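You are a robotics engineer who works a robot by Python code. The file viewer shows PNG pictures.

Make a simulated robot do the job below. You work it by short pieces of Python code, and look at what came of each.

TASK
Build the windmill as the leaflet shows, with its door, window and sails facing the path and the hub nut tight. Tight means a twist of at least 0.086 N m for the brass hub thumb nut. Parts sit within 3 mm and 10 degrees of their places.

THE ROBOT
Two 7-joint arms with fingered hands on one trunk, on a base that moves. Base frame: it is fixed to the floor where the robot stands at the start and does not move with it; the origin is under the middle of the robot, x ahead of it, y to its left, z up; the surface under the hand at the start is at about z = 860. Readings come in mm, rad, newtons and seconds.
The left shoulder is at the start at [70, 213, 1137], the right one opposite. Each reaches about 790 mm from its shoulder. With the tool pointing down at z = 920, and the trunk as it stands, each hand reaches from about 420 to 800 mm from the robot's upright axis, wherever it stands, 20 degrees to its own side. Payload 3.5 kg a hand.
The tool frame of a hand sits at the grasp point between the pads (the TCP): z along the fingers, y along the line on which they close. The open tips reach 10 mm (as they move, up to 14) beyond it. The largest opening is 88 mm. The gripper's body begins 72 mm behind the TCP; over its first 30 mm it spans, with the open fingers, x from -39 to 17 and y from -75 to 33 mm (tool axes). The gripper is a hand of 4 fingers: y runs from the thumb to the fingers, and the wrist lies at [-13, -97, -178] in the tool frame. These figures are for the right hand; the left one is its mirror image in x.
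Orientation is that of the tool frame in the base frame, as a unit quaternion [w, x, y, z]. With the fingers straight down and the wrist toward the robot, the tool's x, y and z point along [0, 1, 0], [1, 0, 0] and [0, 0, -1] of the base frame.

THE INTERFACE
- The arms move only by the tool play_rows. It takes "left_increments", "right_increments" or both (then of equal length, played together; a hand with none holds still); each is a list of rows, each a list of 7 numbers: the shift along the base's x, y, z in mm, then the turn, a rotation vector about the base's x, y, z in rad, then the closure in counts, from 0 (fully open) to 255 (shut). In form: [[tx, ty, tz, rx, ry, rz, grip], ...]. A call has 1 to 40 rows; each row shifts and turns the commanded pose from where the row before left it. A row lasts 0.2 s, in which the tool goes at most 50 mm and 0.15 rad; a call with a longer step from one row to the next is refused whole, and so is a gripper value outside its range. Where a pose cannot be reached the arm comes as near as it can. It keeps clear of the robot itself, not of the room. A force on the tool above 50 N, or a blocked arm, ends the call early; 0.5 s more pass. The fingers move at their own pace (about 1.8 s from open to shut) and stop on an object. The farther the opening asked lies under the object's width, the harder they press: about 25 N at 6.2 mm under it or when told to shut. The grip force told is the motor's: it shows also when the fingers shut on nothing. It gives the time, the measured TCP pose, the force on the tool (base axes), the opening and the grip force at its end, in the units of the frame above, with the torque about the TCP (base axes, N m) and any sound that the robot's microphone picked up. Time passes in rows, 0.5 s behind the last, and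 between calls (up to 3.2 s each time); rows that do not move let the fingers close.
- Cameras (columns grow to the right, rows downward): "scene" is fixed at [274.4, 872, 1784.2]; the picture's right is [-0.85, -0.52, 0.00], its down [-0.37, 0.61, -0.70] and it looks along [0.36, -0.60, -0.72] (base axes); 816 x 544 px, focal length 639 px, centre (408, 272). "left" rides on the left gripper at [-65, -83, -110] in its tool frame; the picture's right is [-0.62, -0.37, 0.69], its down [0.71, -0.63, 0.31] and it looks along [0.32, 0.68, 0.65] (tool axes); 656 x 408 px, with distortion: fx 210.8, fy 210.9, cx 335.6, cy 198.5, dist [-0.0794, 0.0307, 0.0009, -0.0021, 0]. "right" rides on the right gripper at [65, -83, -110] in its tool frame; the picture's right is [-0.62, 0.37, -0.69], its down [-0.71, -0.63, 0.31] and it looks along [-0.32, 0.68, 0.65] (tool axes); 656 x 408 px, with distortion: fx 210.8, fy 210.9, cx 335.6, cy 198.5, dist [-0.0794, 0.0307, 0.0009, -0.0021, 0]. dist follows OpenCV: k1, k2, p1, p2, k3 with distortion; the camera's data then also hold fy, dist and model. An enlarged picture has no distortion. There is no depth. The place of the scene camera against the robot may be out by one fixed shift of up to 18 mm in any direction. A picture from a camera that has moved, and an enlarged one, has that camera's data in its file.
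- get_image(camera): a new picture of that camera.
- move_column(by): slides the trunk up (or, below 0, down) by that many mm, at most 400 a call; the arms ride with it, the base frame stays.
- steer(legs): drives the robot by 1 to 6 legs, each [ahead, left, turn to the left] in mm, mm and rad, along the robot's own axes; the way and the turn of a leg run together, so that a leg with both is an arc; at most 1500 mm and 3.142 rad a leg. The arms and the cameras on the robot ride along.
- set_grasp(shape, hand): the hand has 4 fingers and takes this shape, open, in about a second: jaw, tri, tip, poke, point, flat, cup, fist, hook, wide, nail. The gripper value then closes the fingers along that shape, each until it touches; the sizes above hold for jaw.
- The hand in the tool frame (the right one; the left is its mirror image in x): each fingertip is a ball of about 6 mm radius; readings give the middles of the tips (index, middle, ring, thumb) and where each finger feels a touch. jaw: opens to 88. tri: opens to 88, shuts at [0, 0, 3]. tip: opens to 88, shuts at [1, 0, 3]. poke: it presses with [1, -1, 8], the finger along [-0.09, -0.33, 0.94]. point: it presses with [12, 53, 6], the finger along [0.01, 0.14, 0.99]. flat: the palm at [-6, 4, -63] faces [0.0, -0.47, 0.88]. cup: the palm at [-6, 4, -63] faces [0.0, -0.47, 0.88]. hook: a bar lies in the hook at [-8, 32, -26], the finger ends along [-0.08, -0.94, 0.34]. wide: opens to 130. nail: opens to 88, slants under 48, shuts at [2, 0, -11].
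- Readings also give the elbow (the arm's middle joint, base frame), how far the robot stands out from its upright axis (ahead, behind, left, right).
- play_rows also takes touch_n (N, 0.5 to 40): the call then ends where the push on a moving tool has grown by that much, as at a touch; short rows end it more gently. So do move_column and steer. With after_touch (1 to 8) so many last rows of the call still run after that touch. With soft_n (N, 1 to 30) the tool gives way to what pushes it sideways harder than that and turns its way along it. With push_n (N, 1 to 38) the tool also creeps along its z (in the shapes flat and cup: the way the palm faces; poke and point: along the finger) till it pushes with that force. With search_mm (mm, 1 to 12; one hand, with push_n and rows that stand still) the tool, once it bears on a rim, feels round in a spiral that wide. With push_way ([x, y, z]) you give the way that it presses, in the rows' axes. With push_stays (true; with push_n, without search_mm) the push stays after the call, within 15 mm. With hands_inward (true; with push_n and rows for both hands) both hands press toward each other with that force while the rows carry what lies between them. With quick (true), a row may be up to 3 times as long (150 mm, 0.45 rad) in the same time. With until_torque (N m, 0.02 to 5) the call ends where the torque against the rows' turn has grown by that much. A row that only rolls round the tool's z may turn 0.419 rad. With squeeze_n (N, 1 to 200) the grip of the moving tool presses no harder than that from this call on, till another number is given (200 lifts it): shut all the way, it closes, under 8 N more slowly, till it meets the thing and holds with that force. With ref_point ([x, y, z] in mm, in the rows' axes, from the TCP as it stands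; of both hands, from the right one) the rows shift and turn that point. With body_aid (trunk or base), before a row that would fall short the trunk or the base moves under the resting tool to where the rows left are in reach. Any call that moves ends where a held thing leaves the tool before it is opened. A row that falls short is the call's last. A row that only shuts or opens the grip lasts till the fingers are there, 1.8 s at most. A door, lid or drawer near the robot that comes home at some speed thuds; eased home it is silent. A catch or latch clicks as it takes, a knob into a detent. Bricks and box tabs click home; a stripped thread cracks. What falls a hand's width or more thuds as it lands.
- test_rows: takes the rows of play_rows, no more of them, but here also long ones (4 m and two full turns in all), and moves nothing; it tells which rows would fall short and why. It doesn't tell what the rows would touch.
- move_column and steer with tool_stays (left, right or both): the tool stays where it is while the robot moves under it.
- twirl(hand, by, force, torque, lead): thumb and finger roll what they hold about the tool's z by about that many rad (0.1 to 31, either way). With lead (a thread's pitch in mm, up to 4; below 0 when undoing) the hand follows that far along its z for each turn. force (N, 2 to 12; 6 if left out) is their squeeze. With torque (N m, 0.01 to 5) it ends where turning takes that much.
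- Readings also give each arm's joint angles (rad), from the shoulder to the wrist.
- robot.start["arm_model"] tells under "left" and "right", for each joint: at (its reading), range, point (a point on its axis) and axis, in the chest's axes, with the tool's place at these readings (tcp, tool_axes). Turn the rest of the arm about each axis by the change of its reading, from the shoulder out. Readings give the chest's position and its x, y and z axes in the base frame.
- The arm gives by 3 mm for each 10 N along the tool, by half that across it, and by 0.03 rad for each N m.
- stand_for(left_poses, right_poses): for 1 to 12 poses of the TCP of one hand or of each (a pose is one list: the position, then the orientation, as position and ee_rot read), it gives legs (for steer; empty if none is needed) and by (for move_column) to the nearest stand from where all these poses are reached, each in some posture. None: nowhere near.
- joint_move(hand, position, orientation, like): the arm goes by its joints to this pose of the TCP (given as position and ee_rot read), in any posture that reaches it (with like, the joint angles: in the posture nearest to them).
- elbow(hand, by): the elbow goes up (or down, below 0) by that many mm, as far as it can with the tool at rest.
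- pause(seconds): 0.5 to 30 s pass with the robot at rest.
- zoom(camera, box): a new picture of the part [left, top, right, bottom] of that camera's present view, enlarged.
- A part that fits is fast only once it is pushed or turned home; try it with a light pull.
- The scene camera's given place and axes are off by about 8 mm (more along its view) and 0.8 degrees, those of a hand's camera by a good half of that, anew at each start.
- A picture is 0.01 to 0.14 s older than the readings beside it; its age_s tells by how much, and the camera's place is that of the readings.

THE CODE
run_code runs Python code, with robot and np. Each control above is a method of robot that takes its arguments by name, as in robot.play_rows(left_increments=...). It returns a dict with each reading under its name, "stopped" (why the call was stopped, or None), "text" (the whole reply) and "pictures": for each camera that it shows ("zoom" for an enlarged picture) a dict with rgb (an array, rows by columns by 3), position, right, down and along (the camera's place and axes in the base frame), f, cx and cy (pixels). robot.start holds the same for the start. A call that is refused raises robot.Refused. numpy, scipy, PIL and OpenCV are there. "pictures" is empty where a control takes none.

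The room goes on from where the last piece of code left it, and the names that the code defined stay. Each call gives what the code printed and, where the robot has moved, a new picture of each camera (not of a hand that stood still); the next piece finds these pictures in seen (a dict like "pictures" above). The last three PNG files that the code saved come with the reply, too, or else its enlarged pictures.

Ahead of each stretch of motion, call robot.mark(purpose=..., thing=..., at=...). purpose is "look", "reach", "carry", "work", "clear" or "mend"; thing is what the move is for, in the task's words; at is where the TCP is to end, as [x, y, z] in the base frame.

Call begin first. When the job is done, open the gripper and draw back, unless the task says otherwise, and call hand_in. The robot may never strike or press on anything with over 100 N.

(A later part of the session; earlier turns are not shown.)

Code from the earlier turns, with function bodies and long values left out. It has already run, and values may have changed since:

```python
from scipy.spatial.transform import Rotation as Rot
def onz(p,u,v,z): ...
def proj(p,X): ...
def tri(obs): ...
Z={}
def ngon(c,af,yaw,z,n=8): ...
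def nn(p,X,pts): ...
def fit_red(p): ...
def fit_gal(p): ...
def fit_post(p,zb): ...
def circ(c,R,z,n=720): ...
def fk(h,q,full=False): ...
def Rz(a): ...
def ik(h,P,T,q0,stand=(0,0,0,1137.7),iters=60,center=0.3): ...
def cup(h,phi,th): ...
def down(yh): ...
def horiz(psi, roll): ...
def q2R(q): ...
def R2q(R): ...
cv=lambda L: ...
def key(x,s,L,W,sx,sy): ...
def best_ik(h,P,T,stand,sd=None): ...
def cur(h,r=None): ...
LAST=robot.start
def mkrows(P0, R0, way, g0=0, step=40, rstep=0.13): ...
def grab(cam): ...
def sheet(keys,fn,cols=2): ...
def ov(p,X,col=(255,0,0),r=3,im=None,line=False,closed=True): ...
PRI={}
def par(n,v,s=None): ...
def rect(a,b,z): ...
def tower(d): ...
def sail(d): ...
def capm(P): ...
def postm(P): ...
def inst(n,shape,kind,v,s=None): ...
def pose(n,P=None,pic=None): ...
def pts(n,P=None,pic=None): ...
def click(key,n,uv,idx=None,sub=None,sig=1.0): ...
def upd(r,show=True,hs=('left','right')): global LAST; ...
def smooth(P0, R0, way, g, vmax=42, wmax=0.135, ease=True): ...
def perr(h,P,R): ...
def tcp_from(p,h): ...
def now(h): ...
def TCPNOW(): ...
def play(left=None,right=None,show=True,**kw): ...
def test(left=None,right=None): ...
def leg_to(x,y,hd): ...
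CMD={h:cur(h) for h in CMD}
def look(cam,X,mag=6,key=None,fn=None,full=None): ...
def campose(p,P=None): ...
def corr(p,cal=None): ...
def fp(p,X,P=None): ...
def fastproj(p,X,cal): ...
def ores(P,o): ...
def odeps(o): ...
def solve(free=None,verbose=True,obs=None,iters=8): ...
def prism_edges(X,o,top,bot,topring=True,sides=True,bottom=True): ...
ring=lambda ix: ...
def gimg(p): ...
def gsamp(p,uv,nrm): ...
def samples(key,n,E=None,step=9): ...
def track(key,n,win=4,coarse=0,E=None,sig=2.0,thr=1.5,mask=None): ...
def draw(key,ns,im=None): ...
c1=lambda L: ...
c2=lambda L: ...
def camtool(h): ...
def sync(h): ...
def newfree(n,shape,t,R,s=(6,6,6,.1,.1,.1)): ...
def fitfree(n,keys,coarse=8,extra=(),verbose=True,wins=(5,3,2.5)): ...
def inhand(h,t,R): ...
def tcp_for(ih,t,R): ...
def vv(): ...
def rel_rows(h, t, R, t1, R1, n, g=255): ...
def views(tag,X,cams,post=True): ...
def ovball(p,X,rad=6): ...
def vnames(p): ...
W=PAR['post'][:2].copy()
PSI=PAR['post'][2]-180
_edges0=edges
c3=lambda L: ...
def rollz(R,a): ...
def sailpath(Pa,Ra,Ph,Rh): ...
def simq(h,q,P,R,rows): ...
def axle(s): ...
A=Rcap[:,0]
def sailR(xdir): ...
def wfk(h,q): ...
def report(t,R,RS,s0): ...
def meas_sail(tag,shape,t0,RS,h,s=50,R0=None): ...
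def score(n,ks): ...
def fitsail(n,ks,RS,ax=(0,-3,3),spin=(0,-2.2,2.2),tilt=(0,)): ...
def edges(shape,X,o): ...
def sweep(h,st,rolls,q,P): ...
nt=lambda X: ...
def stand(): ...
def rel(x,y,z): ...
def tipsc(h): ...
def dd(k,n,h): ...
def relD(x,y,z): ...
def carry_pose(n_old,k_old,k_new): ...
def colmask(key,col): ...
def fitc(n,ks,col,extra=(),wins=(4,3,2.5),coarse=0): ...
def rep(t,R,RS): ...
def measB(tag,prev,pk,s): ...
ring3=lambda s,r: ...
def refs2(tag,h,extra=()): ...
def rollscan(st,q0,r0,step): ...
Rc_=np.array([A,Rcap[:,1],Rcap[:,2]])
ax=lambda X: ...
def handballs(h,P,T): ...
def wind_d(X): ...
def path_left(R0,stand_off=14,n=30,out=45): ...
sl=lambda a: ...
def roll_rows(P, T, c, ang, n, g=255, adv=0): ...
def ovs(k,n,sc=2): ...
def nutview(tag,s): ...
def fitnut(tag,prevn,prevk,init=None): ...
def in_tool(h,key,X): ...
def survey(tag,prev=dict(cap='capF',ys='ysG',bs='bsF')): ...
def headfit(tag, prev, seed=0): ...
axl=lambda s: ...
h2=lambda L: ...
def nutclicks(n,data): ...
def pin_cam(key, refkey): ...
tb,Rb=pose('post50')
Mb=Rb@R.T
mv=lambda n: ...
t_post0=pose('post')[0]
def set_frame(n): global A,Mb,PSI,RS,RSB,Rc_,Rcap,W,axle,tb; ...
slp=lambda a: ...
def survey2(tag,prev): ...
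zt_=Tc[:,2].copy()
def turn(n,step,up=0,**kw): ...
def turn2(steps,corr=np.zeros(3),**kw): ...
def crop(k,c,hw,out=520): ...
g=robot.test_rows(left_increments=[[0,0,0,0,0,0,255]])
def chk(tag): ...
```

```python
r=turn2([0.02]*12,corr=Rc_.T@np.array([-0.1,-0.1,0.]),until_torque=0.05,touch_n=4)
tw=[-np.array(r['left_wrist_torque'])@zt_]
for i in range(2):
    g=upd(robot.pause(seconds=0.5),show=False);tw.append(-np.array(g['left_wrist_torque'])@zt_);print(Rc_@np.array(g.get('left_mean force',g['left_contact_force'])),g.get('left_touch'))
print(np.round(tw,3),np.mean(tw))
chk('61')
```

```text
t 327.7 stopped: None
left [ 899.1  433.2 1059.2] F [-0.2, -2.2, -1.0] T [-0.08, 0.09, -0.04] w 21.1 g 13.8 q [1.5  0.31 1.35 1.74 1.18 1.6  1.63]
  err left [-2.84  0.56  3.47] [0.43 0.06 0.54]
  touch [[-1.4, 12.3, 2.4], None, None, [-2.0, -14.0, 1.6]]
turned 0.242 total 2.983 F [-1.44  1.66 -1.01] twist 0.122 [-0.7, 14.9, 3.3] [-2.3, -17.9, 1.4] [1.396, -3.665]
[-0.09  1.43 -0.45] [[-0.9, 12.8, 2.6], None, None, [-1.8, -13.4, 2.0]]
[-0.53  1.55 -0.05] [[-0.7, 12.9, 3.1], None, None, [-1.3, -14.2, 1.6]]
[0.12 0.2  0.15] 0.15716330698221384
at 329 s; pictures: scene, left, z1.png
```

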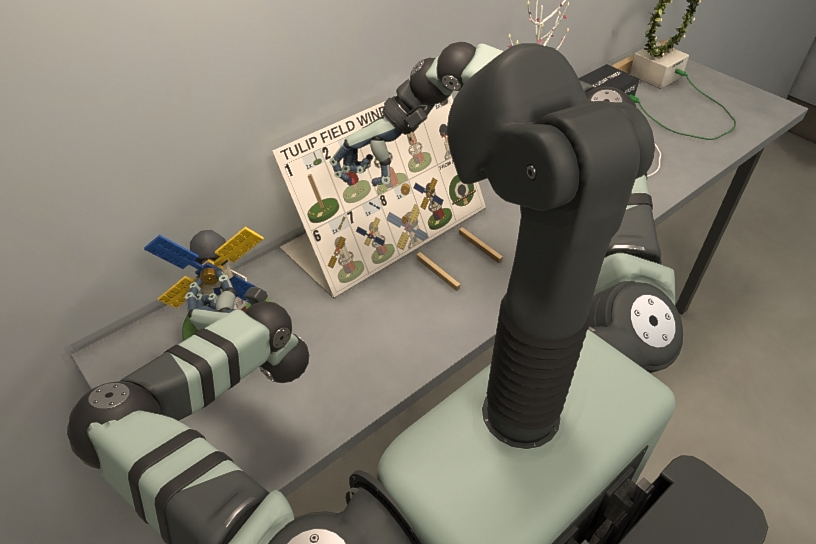

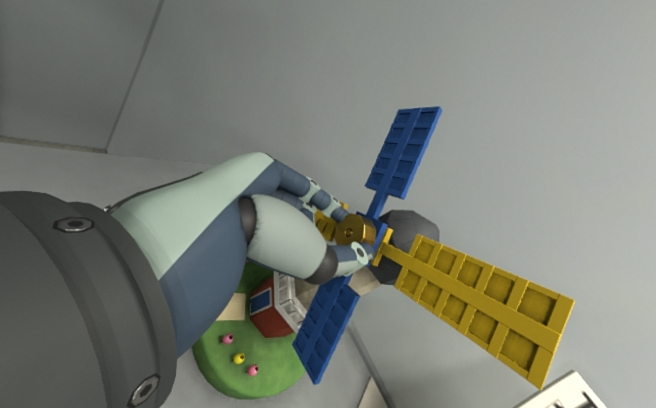

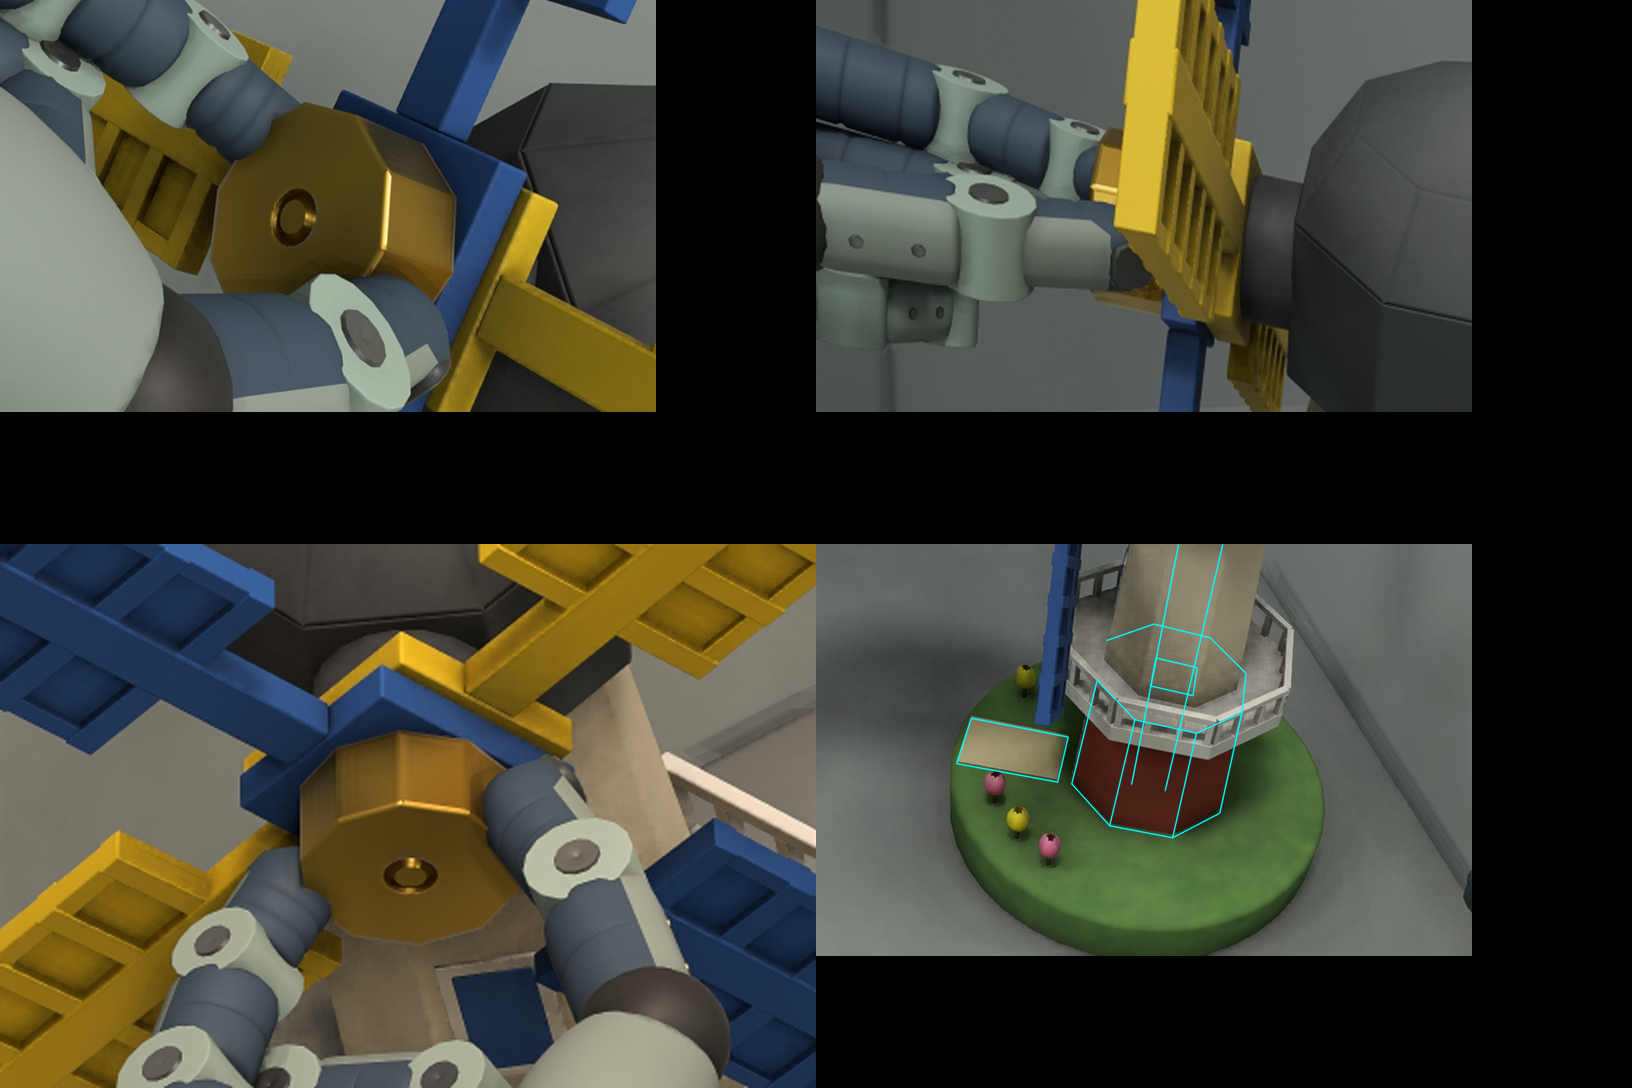

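```python
def head(tag,prev,seedR=np.eye(3)):
    K=lambda s:s%tag
    look('right',[*W,900],5,K('O%sp'));look('right',[*W,1020],4,K('O%sm'));look('right',axle(15),7,K('O%sc'));look('scene',[*W,1040],4,K('S%ss'));look('scene',axle(10),9,K('S%sc'))
    look('left',axle(42),1.4,K('H%ss'));look('left',[*W,930],2.6,K('H%st'))
    pin_cam(K('O%sp'),'O51p');campose(Z[K('H%ss')]);PRI[vnames(Z[K('H%ss')])[1]]=(np.zeros(6),np.array([2.5,2.5,2.5,.005,.005,.005]))
    def trk(k,n,w,c,**kw):
        try: track(k,n,w,coarse=c,**kw)
        except Exception as e: pass
    for c,w in((14,5),(5,4),(0,3)):
        for k in('O%sp','H%st'):
            trk(K(k),'post51',w,c,E=ring([8,9,10,11]));trk(K(k),'red51',w,min(c,8));trk(K(k),'gal51',w,min(c,8))
        solve(free=vv(),verbose=False)
    N={'cap':'cap'+tag};piv=axle(0);t,R=pose(prev);newfree(N['cap'],'cap',piv+seedR@(t-piv),seedR@R,s=(3,3,3,.08,.08,.08))
    for c,w in((8,5),(3,4),(0,3),(0,2.5)):
        for k in('O%sc','S%sc'): trk(K(k),N['cap'],w,c,E=_edges0('cap',pts(N['cap']),campose(Z[K(k)])[0]))
        solve(free=[N['cap']],verbose=False)
    t,R=pose(N['cap']);t0,R0_=pose('capF');M=R@R0_.T
    for sh,ref in(('ys','ysG'),('bs','bsF')):
        N[sh]=sh+tag;newfree(N[sh],sh,t+M@(pose(ref)[0]-t0),M@pose(ref)[1],s=(1,1,1,.04,.04,.04))
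    for c,w in((6,4),(3,3),(0,2.5)):
        for k in('H%ss','S%ss'): trk(K(k),N['bs'],w,c,mask=colmask(K(k),'b'));trk(K(k),N['ys'],w,c,mask=colmask(K(k),'y'))
        solve(free=[N['ys'],N['bs']],verbose=False)
    solve(free=list(N.values())+vv(),verbose=[])
    for sh,ref in(('cap','capF'),('ys','ysG'),('bs','bsF')):
        t,R=pose(N[sh]);t1,R1=tb+Mb@(pose(ref)[0]-t_post0),Mb@pose(ref)[1]
        print(sh,'shift',Rc_@(t-t1),'rot',Rc_@np.degrees(Rot.from_matrix(R@R1.T).as_rotvec()))
    print('stud tip',ax(pts(N['cap'])[25]))
    sheet([draw(K('O%sc'),N['cap']),draw(K('O%sm'),[N['cap'],'ut51','gal51']),draw(K('S%ss'),list(N.values())),draw(K('S%sc'),N['cap']),draw(K('H%ss'),[N['ys'],N['bs']]),draw(K('H%st'),['post51','red51'])],'z2.png');return N
N61=head('61','cap51',Rot.from_rotvec(-A*np.radians(4)).as_matrix())
```

```text
cap shift [-0.29 -0.59  2.66] rot [-4.57  4.07 -0.74]
ys shift [-2.48 -1.32 -2.2 ] rot [-4.99  3.88 -0.11]
bs shift [ 0.1   0.69 -0.61] rot [-6.04  4.49 -0.77]
stud tip [61.03 -0.28 -1.68]
at 329 s; pictures: z2.png
```

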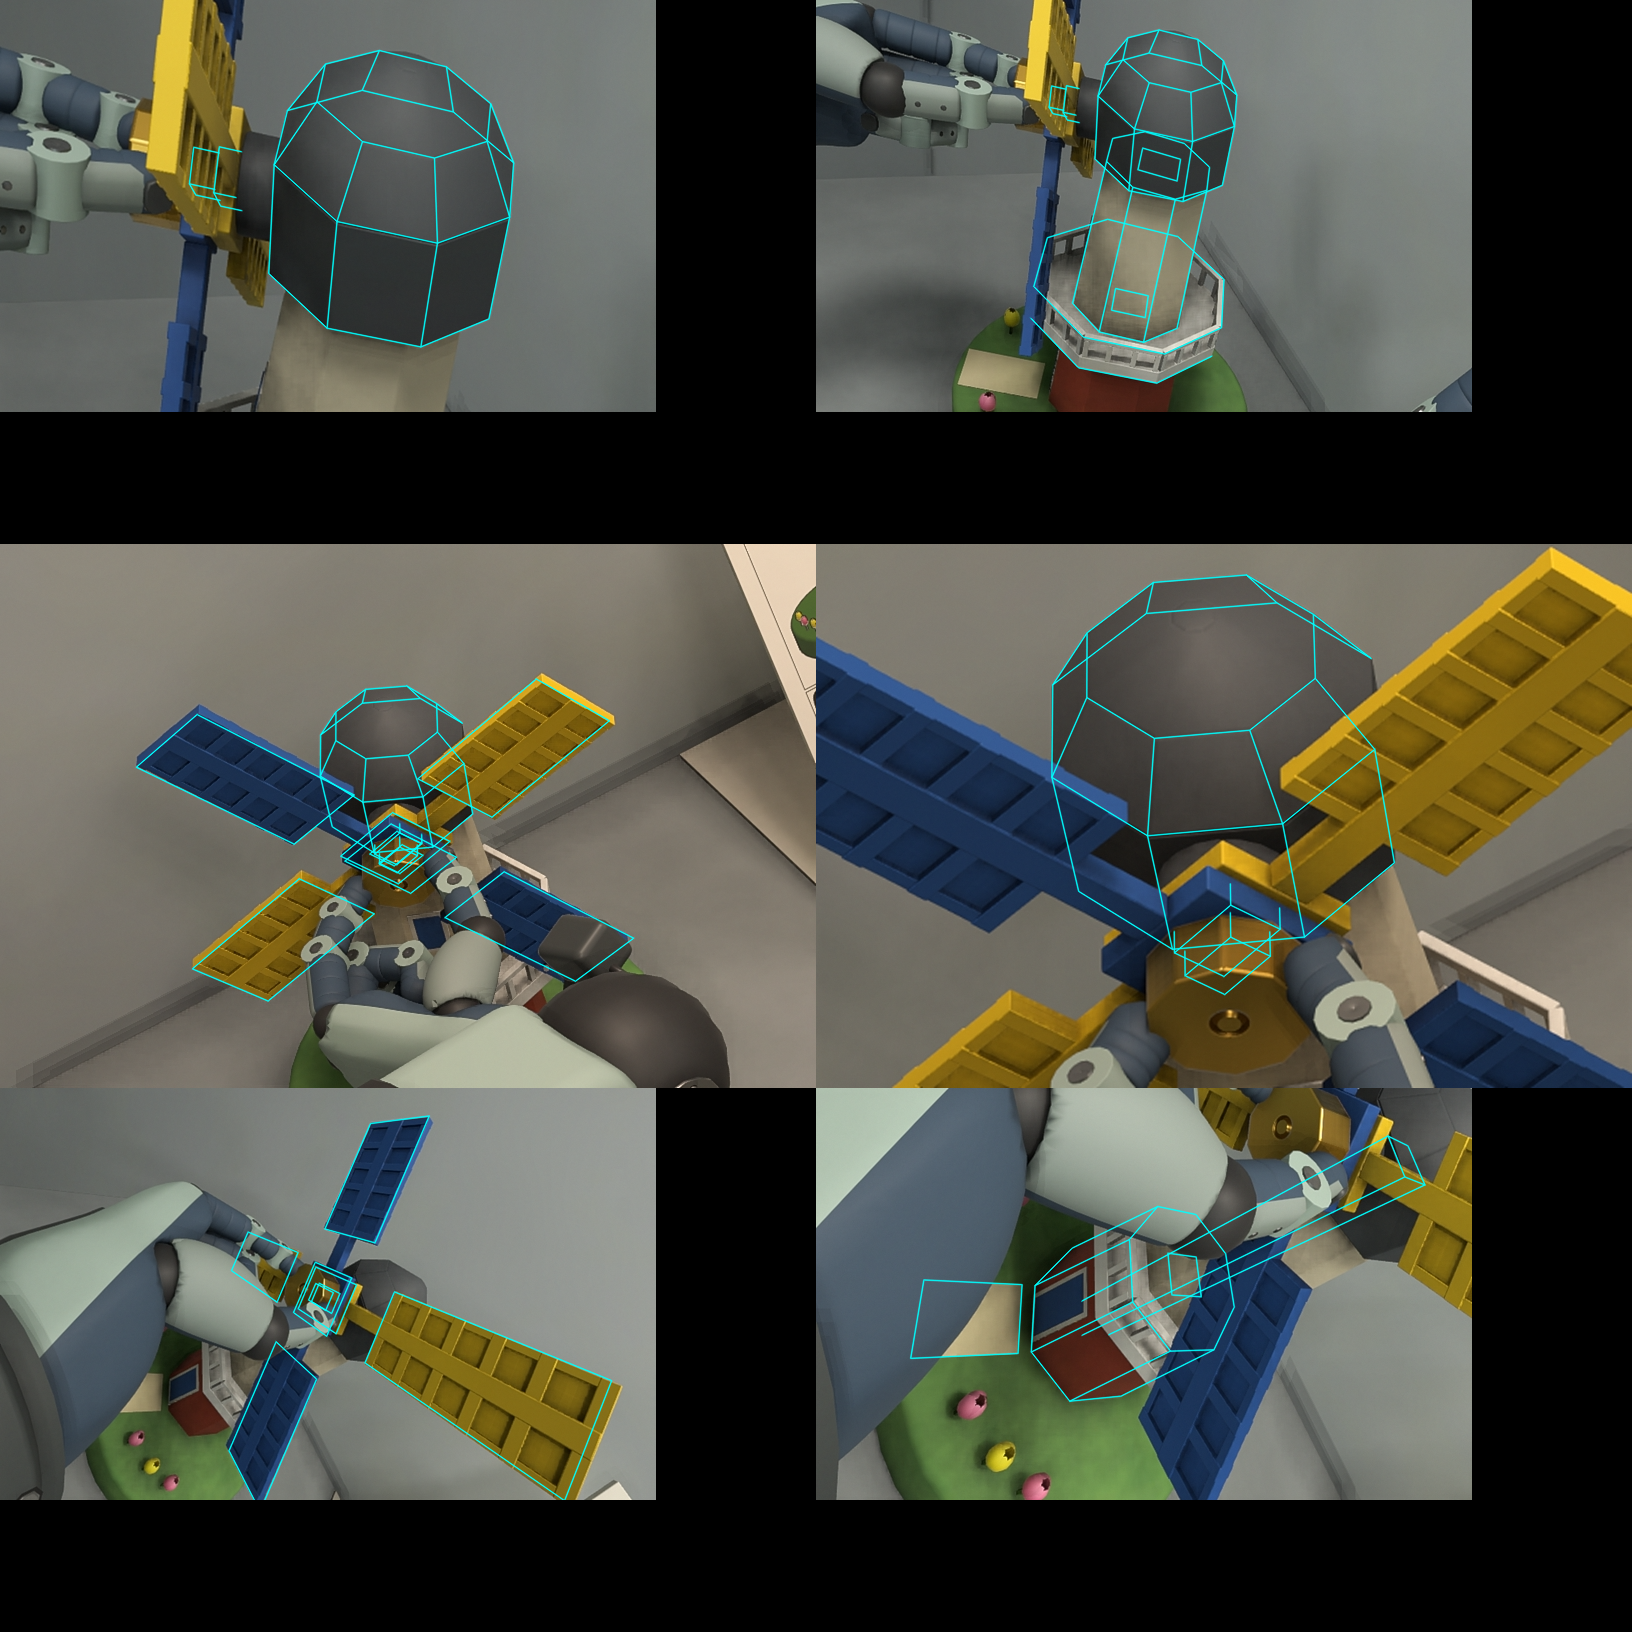

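```python
d=Rc_.T@np.array([-0.1,0.3,1.7]);dR=Rot.from_rotvec(Rc_[1]*np.radians(-4.0))*Rot.from_rotvec(-zt_*0.15);rv=dR.as_rotvec()
rows=[[*map(float,d/6),*map(float,rv/6),255] for i in range(6)]
robot.mark(purpose='work',thing='cap',at=list(map(float,CMD['left'][0]+d)))
r=play(left=rows,touch_n=5)
print('F',Rc_@np.array(r['left_contact_force']),'T',Rc_@np.array(r['left_wrist_torque']))
t,R=pose('cap61');N62=head('62','cap61',(Mb@pose('capF')[1])@R.T)
```

```text
t 330.3 stopped: None
left [ 897.4  434.3 1060.3] F [0.9, 0.3, -0.6] T [-0.04, 0.01, 0.0] w 20.7 g 13.7 q [1.41 0.38 1.59 1.79 1.2  1.5  1.5 ]
  err left [-1.28 -0.81  4.07] [0.27 0.03 0.35]
  touch [[0.0, 11.9, 2.4], None, None, [0.9, -13.9, 1.7]]
F [-0.41 -0.86 -0.6 ] T [ 0.03  0.02 -0.  ]
cap shift [-0.2  -0.29  2.37] rot [-3.61  3.56 -0.17]
ys shift [-0.48 -0.96 -0.44] rot [-4.08  3.91 -0.19]
bs shift [ 0.49  0.53 -0.8 ] rot [-5.82  4.45 -0.49]
stud tip [61.    0.41 -1.43]
at 330 s; pictures: scene, left, z2.png
```

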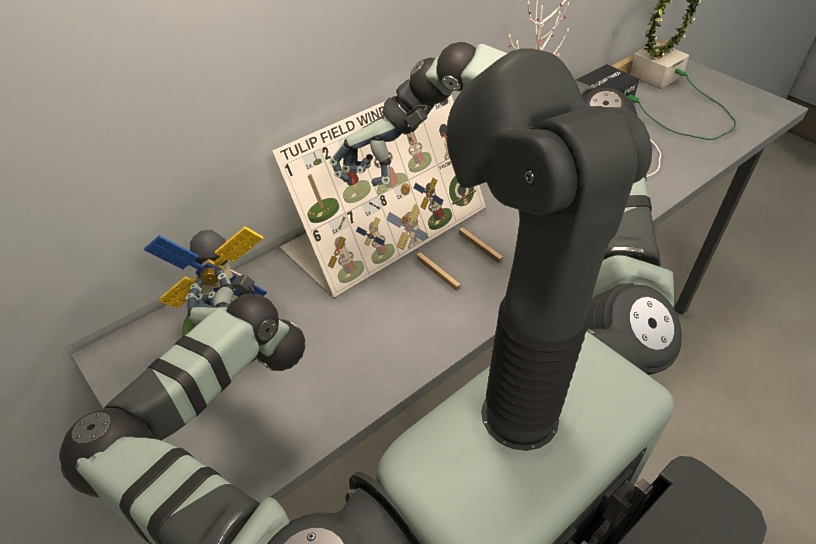

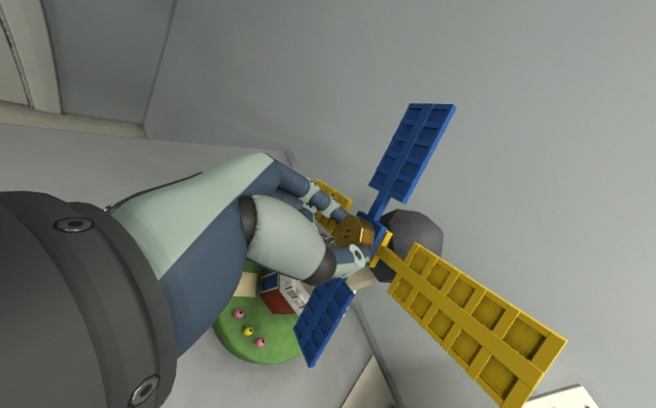

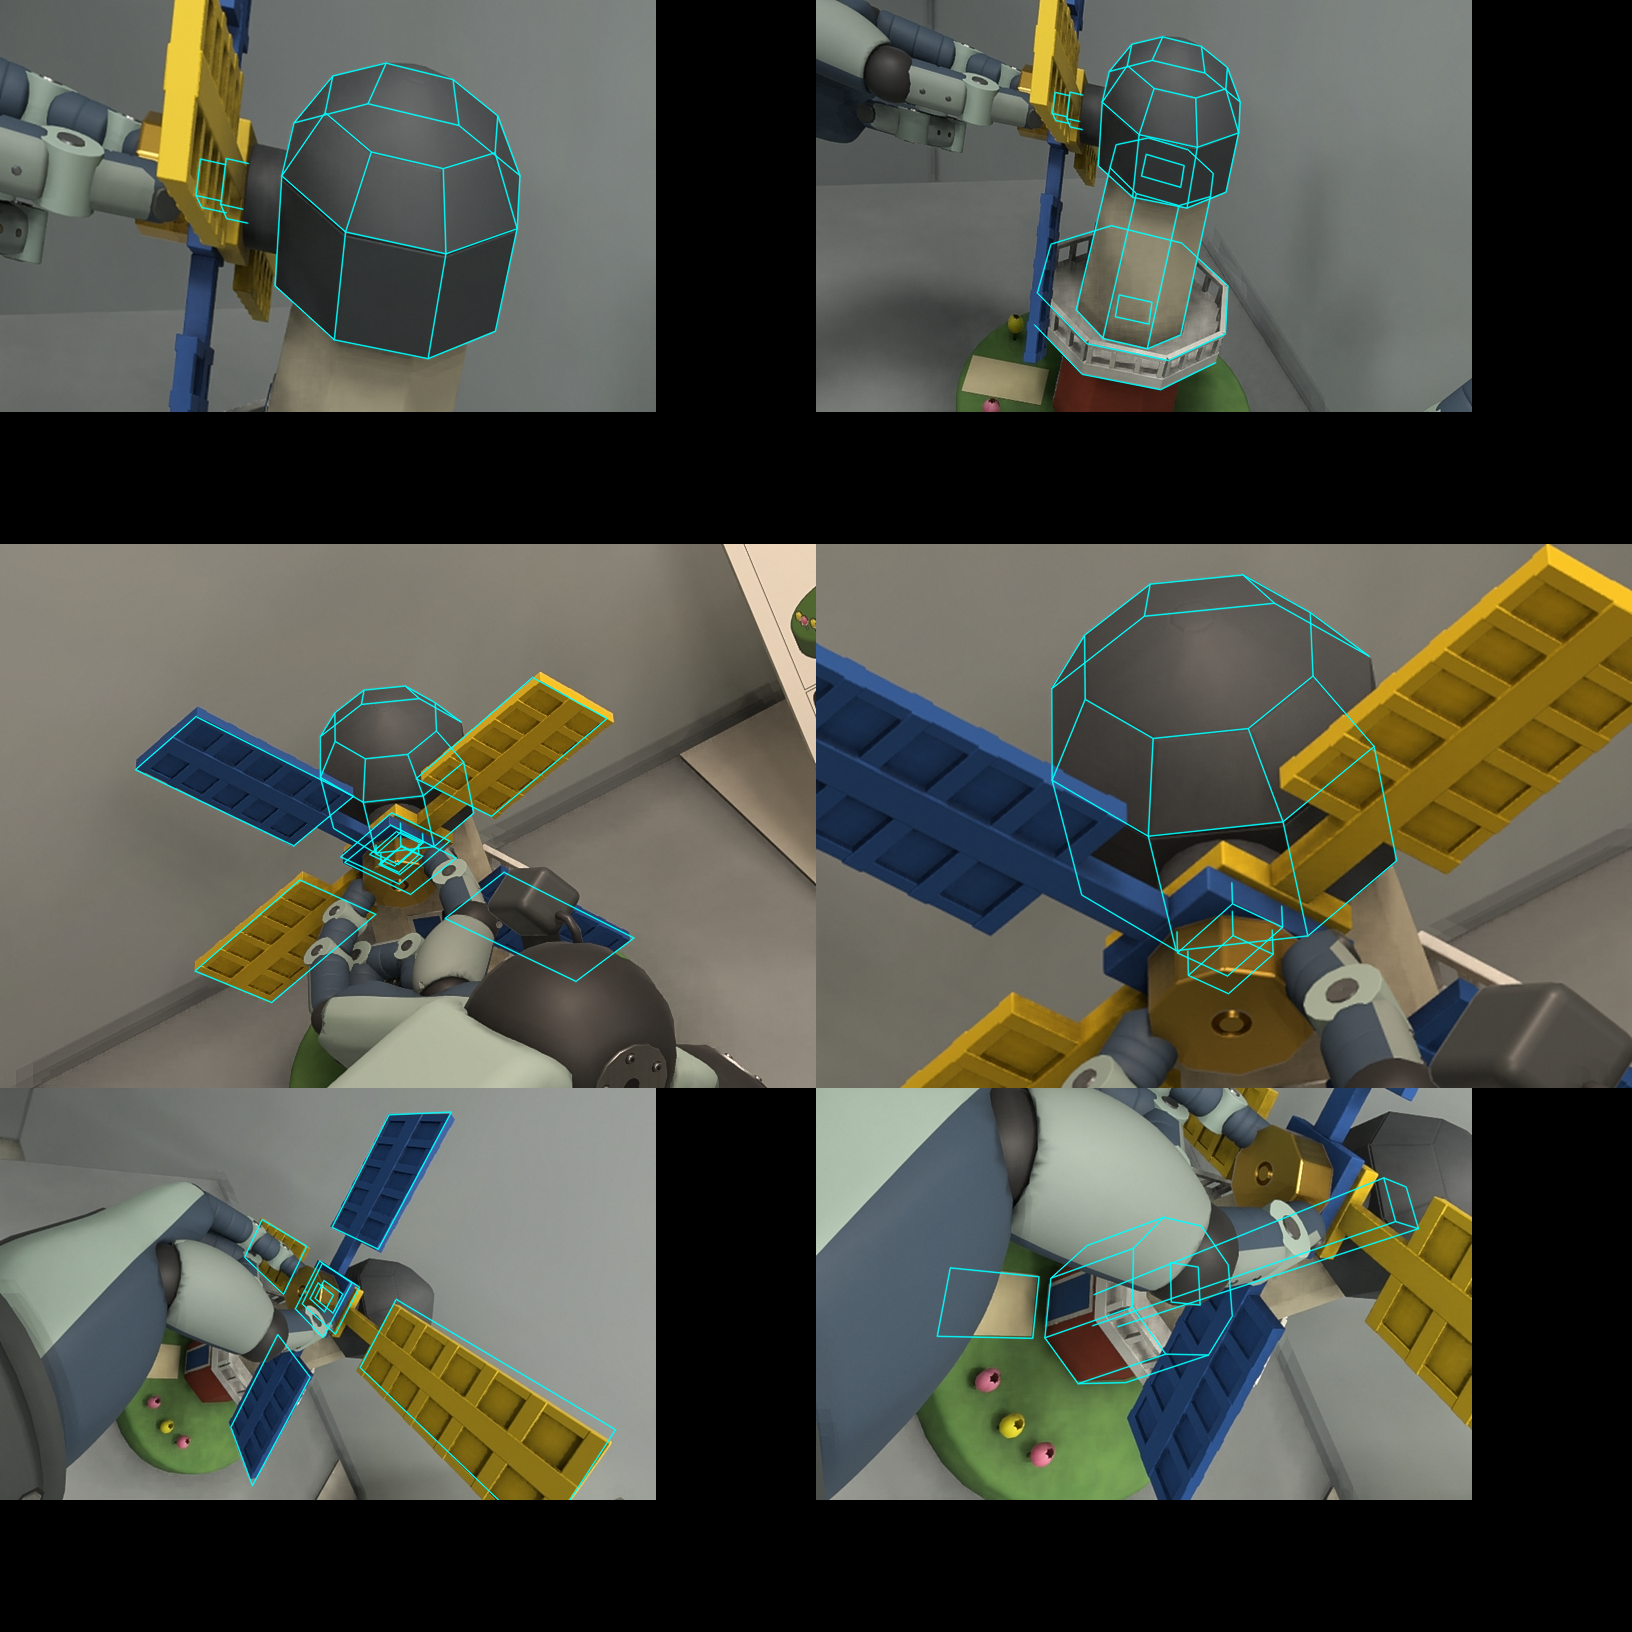

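```python
d=Rc_.T@np.array([-0.2,-0.4,2.0]);rv=-zt_*0.12
rows=[[*map(float,d/6),*map(float,rv/6),255] for i in range(6)]
r=play(left=rows,touch_n=5,until_torque=0.07)
print('F',Rc_@np.array(r['left_contact_force']),'T',Rc_@np.array(r['left_wrist_torque']),LAST['left_fingertips'])
t,R=pose('cap62');Mx=Rot.from_matrix((Mb@pose('capF')[1])@R.T).as_rotvec();N63=head('63','cap62',Rot.from_rotvec(.6*Mx).as_matrix())
```

```text
t 331.8 stopped: None
left [ 898.3  434.9 1063. ] F [-0.2, 0.2, -1.1] T [0.03, 0.04, 0.01] w 20.7 g 13.8 q [1.38 0.4  1.68 1.81 1.2  1.44 1.52]
  err left [-1.75 -1.26  3.37] [0.24 0.19 0.02]
  touch [[0.2, 11.3, 2.6], None, None, [1.8, -14.3, 1.7]]
F [ 0.29 -0.   -1.1 ] T [ 0.01 -0.05  0.01] [[-0.1, 15.0, 2.7], [8.6, -1.7, -48.7], [20.4, -4.0, -54.8], [2.4, -16.6, 2.4]]
cap shift [0.65 0.29 0.19] rot [-0.57  0.25 -0.42]
ys shift [ 0.23 -0.56  0.21] rot [-0.91 -2.15 -2.41]
bs shift [0.65 0.52 0.38] rot [-1.32  0.04 -0.28]
stud tip [61.06  0.01 -0.07]
at 332 s; pictures: scene, left, z2.png
```

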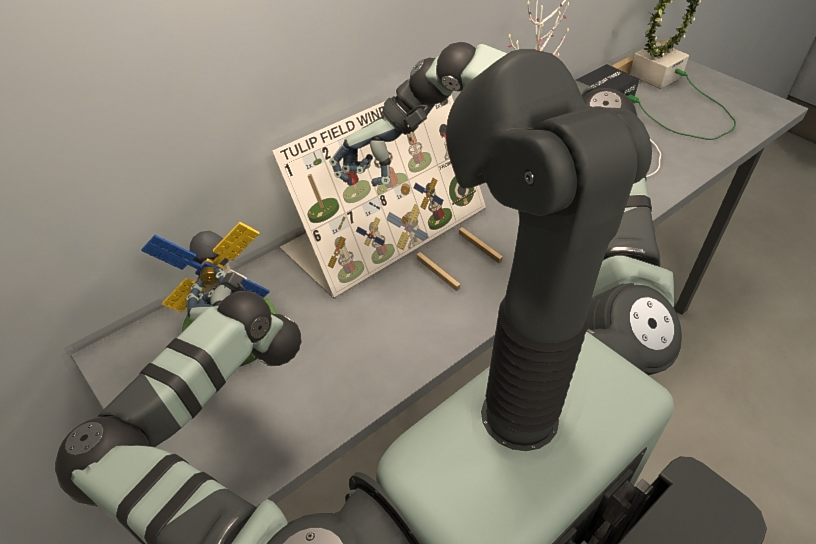

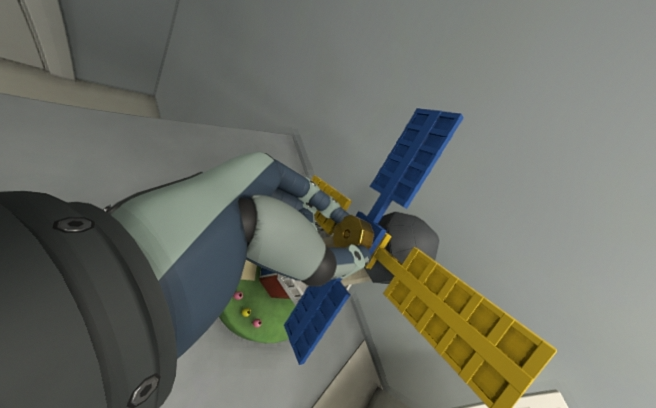

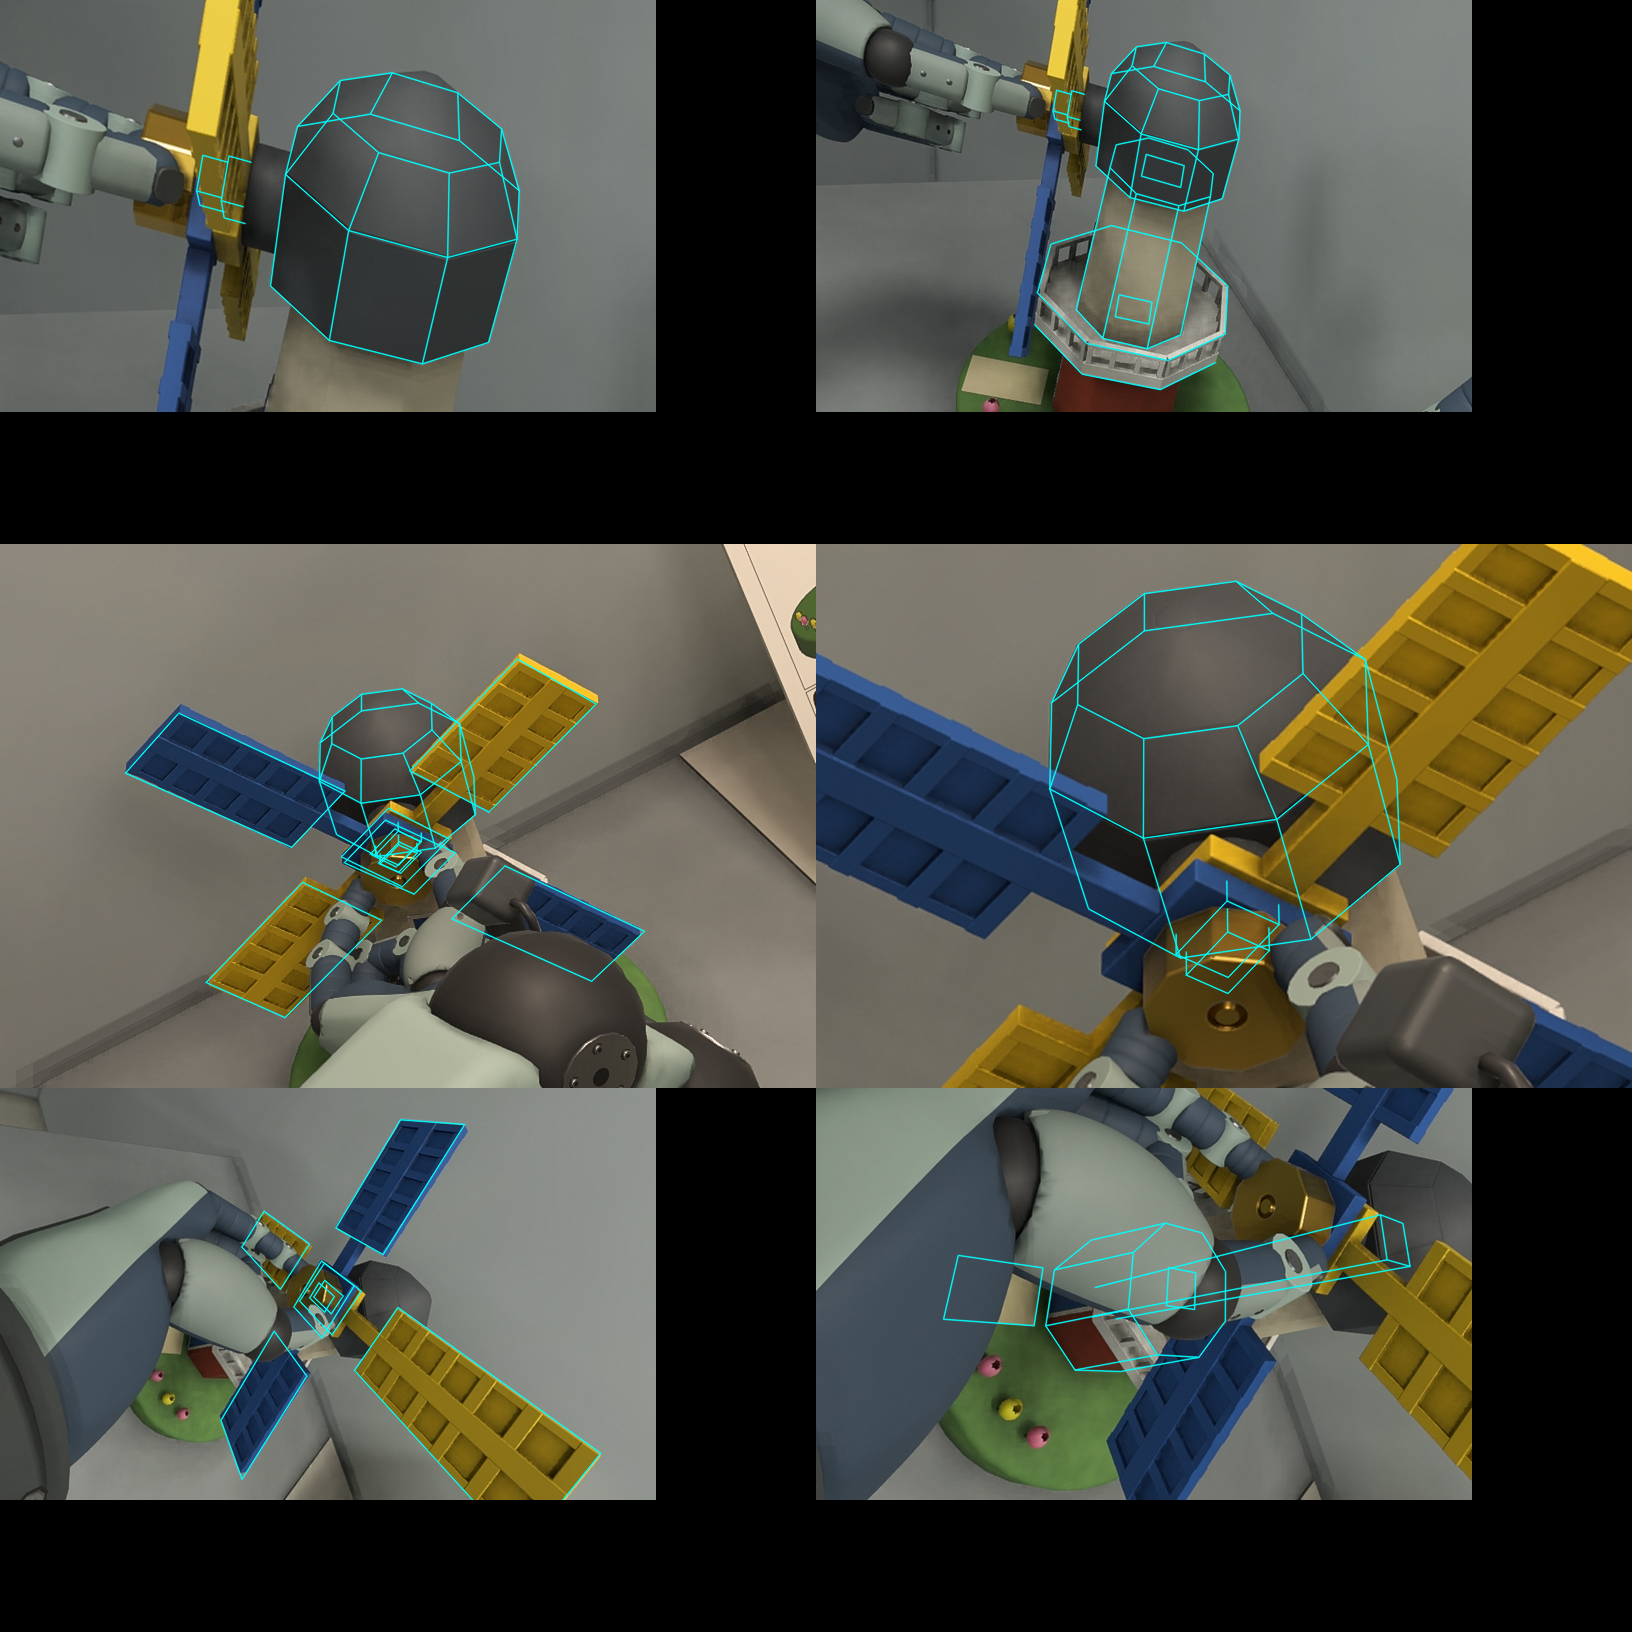

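```python
Pend=CMD['left'][0]+A*130+np.array([0,0,30.])
robot.mark(purpose='clear',thing='brass hub thumb nut',at=list(map(float,Pend)))
r=play(left=[[0,0,0,0,0,0,155]])
print('F',Rc_@np.array(r['left_contact_force']),LAST['left_fingertips'])
N64=head('64','cap63')
```

```text
t 333.3 stopped: None
left [ 898.3  434.8 1063.3] F [0.9, 0.4, -0.2] T [-0.01, 0.0, 0.0] w 34.6 g 0.2 q [1.38 0.4  1.68 1.81 1.2  1.43 1.52]
  err left [-1.75 -1.16  3.07] [0.22 0.11 0.07]
F [-0.34 -0.93 -0.19] [[-0.1, 22.9, 2.9], [8.0, -3.3, -41.0], [21.3, -6.3, -47.3], [0.5, -23.9, 2.3]]
cap shift [0.43 0.28 0.32] rot [-0.45  0.72 -0.77]
ys shift [ 0.09 -0.11 -0.9 ] rot [-0.76  1.46  0.16]
bs shift [ 0.08  0.65 -0.49] rot [-1.04  0.99 -0.38]
stud tip [60.95 -0.41 -0.44]
at 333 s; pictures: scene, left, z2.png
```

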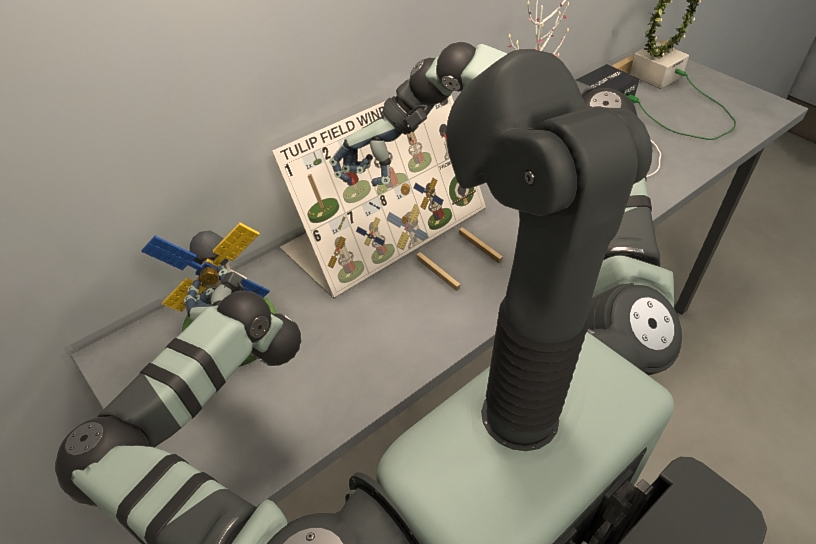

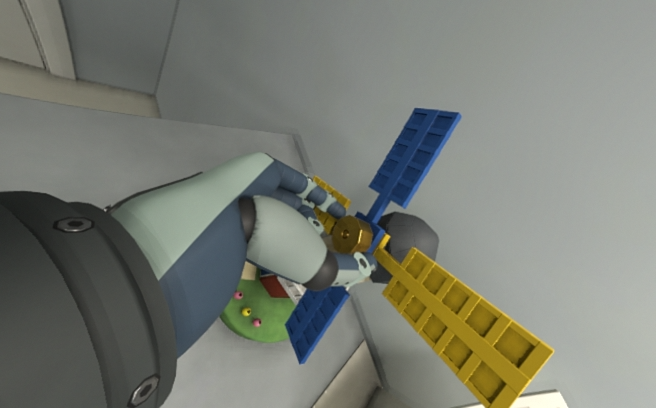

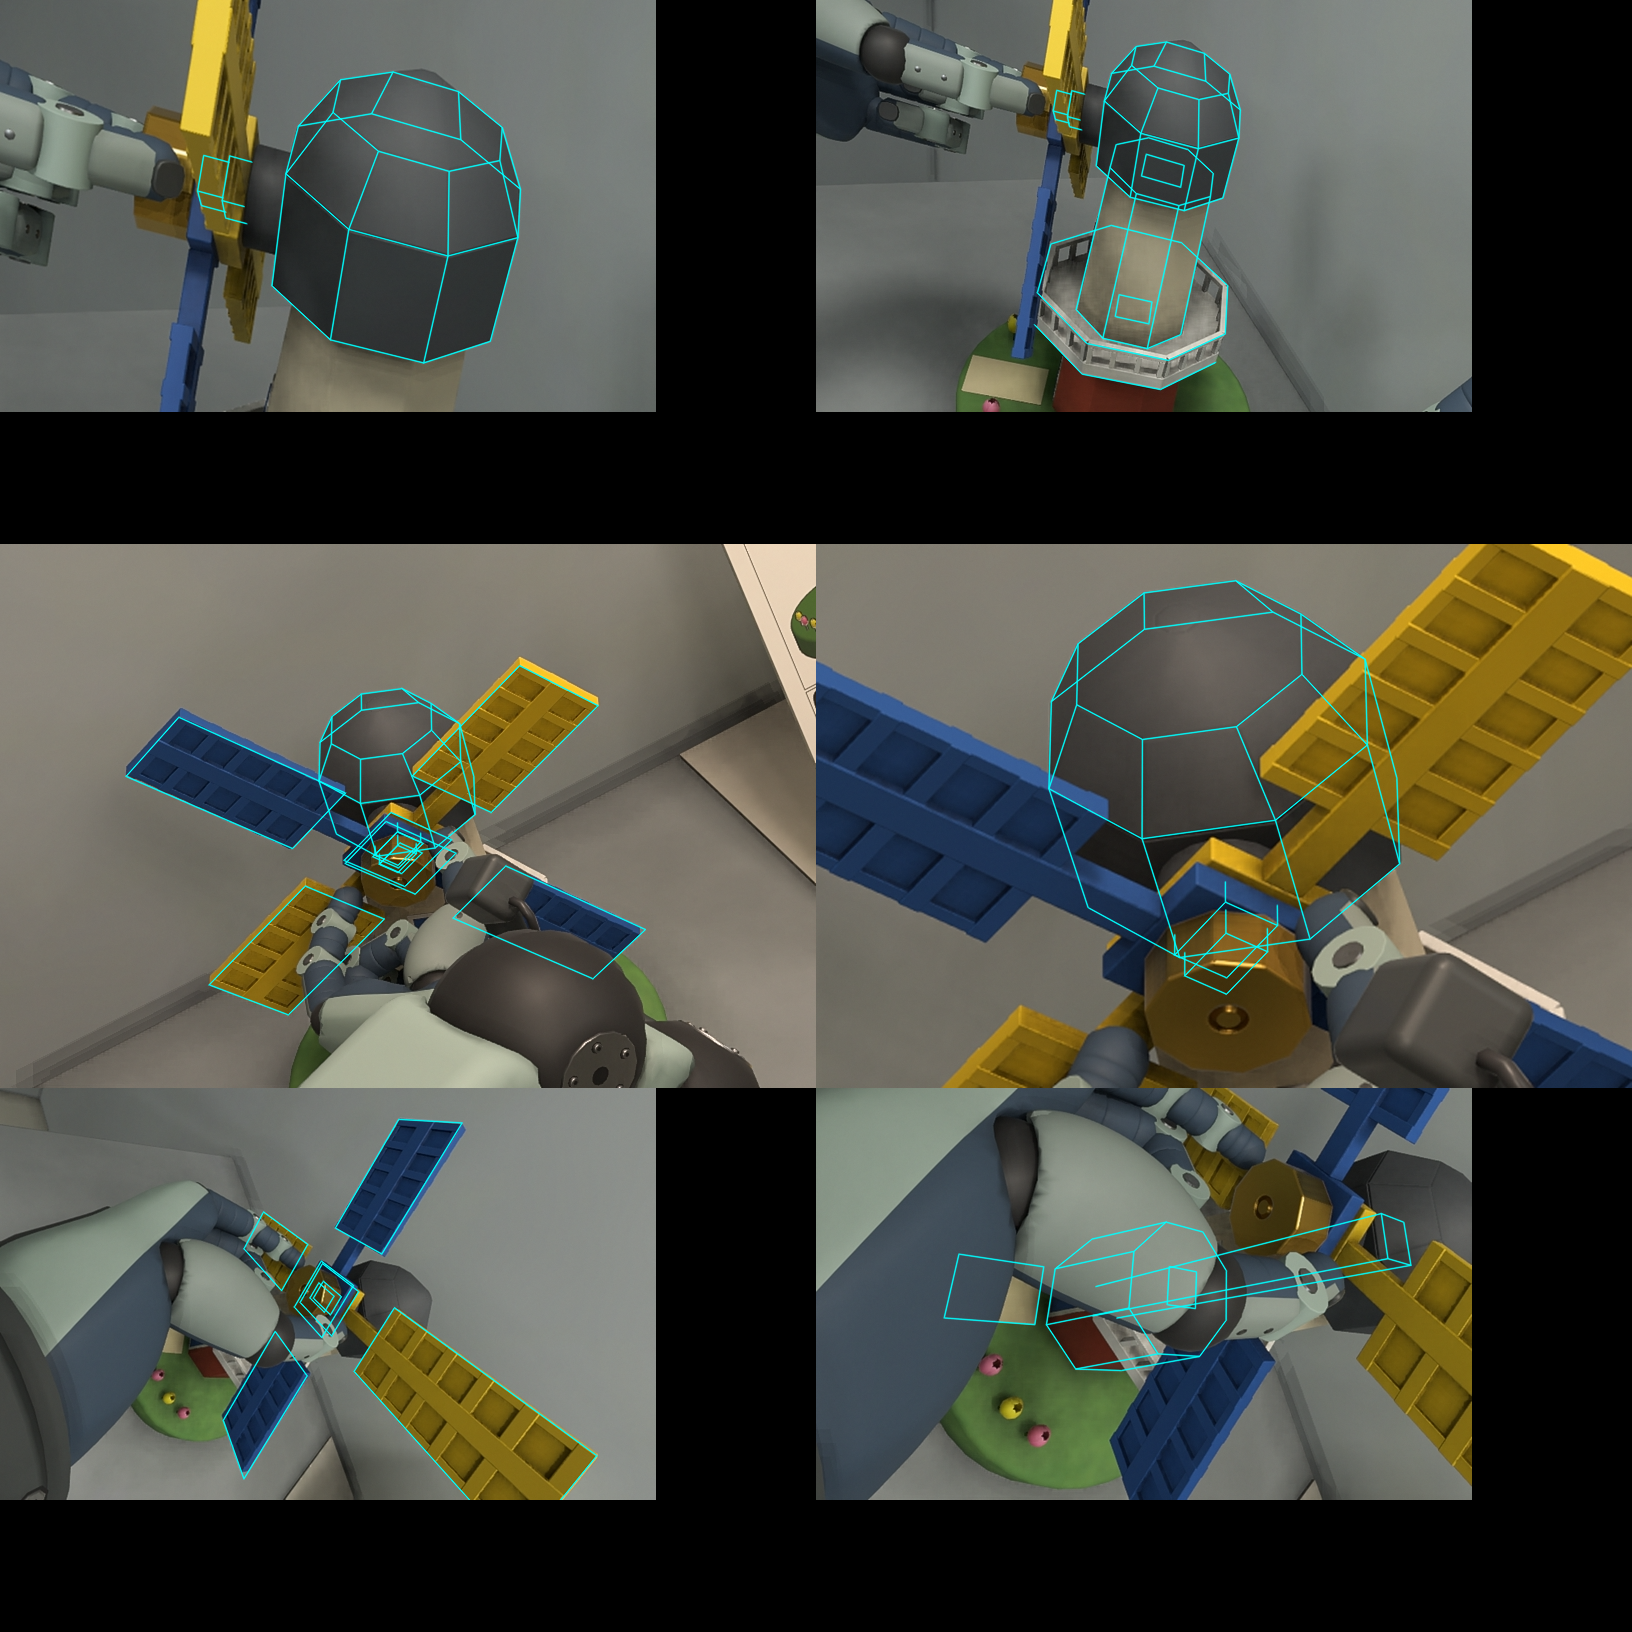

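```python
P0,T0=CMD['left'];qL=np.array(LAST['left_joint angles']);st=stand()
Te=horiz(PSI,5);slp=lambda a:Rot.from_rotvec(a*Rot.from_matrix(Te@T0.T).as_rotvec()).as_matrix()@T0
Pend=P0+A*120-Rc_[1]*70+[0,0,25]
r1=[[*map(float,A*s),0,0,0,155] for s in(4,9,14)];P1=P0+A*27
rows=r1+smooth(P1,T0,[(P1+A*35-Rc_[1]*12+[0,0,5],slp(.3)),(Pend,Te)],(155,0),vmax=25,wmax=.13)
S=simq('left',qL,P0,T0,rows)
print([round(min(wind_d(c)-rr for c,rr in handballs('left',s[0],s[1]))) for s in S],[round(float(s[4]),2) for s in S])
g=robot.test_rows(left_increments=rows);print(g['text'][:300])
if g['text'].startswith('every row'):
    robot.mark(purpose='clear',thing='windmill',at=list(map(float,Pend)))
    r=play(left=rows)
```

```text
[-5, 4, 18, 27, 43, 55, 66, 76, 86, 97, 107, 112] [0.55, 0.53, 0.5, 0.49, 0.41, 0.36, 0.28, 0.15, 0.04, 0.0, 0.0, 0.0]
left hand would fall short: row 11, 12 (row 11: joint 3, 5 at its end (1 is at the shoulder); short by 13.0 mm and 0.105 rad; another posture of the arm reaches the last pose; with body_aid the robot looks for a place from which the rows are in reach)
left fingertips at the last pose, as now bent (b
at 333 s; pictures: scene
```

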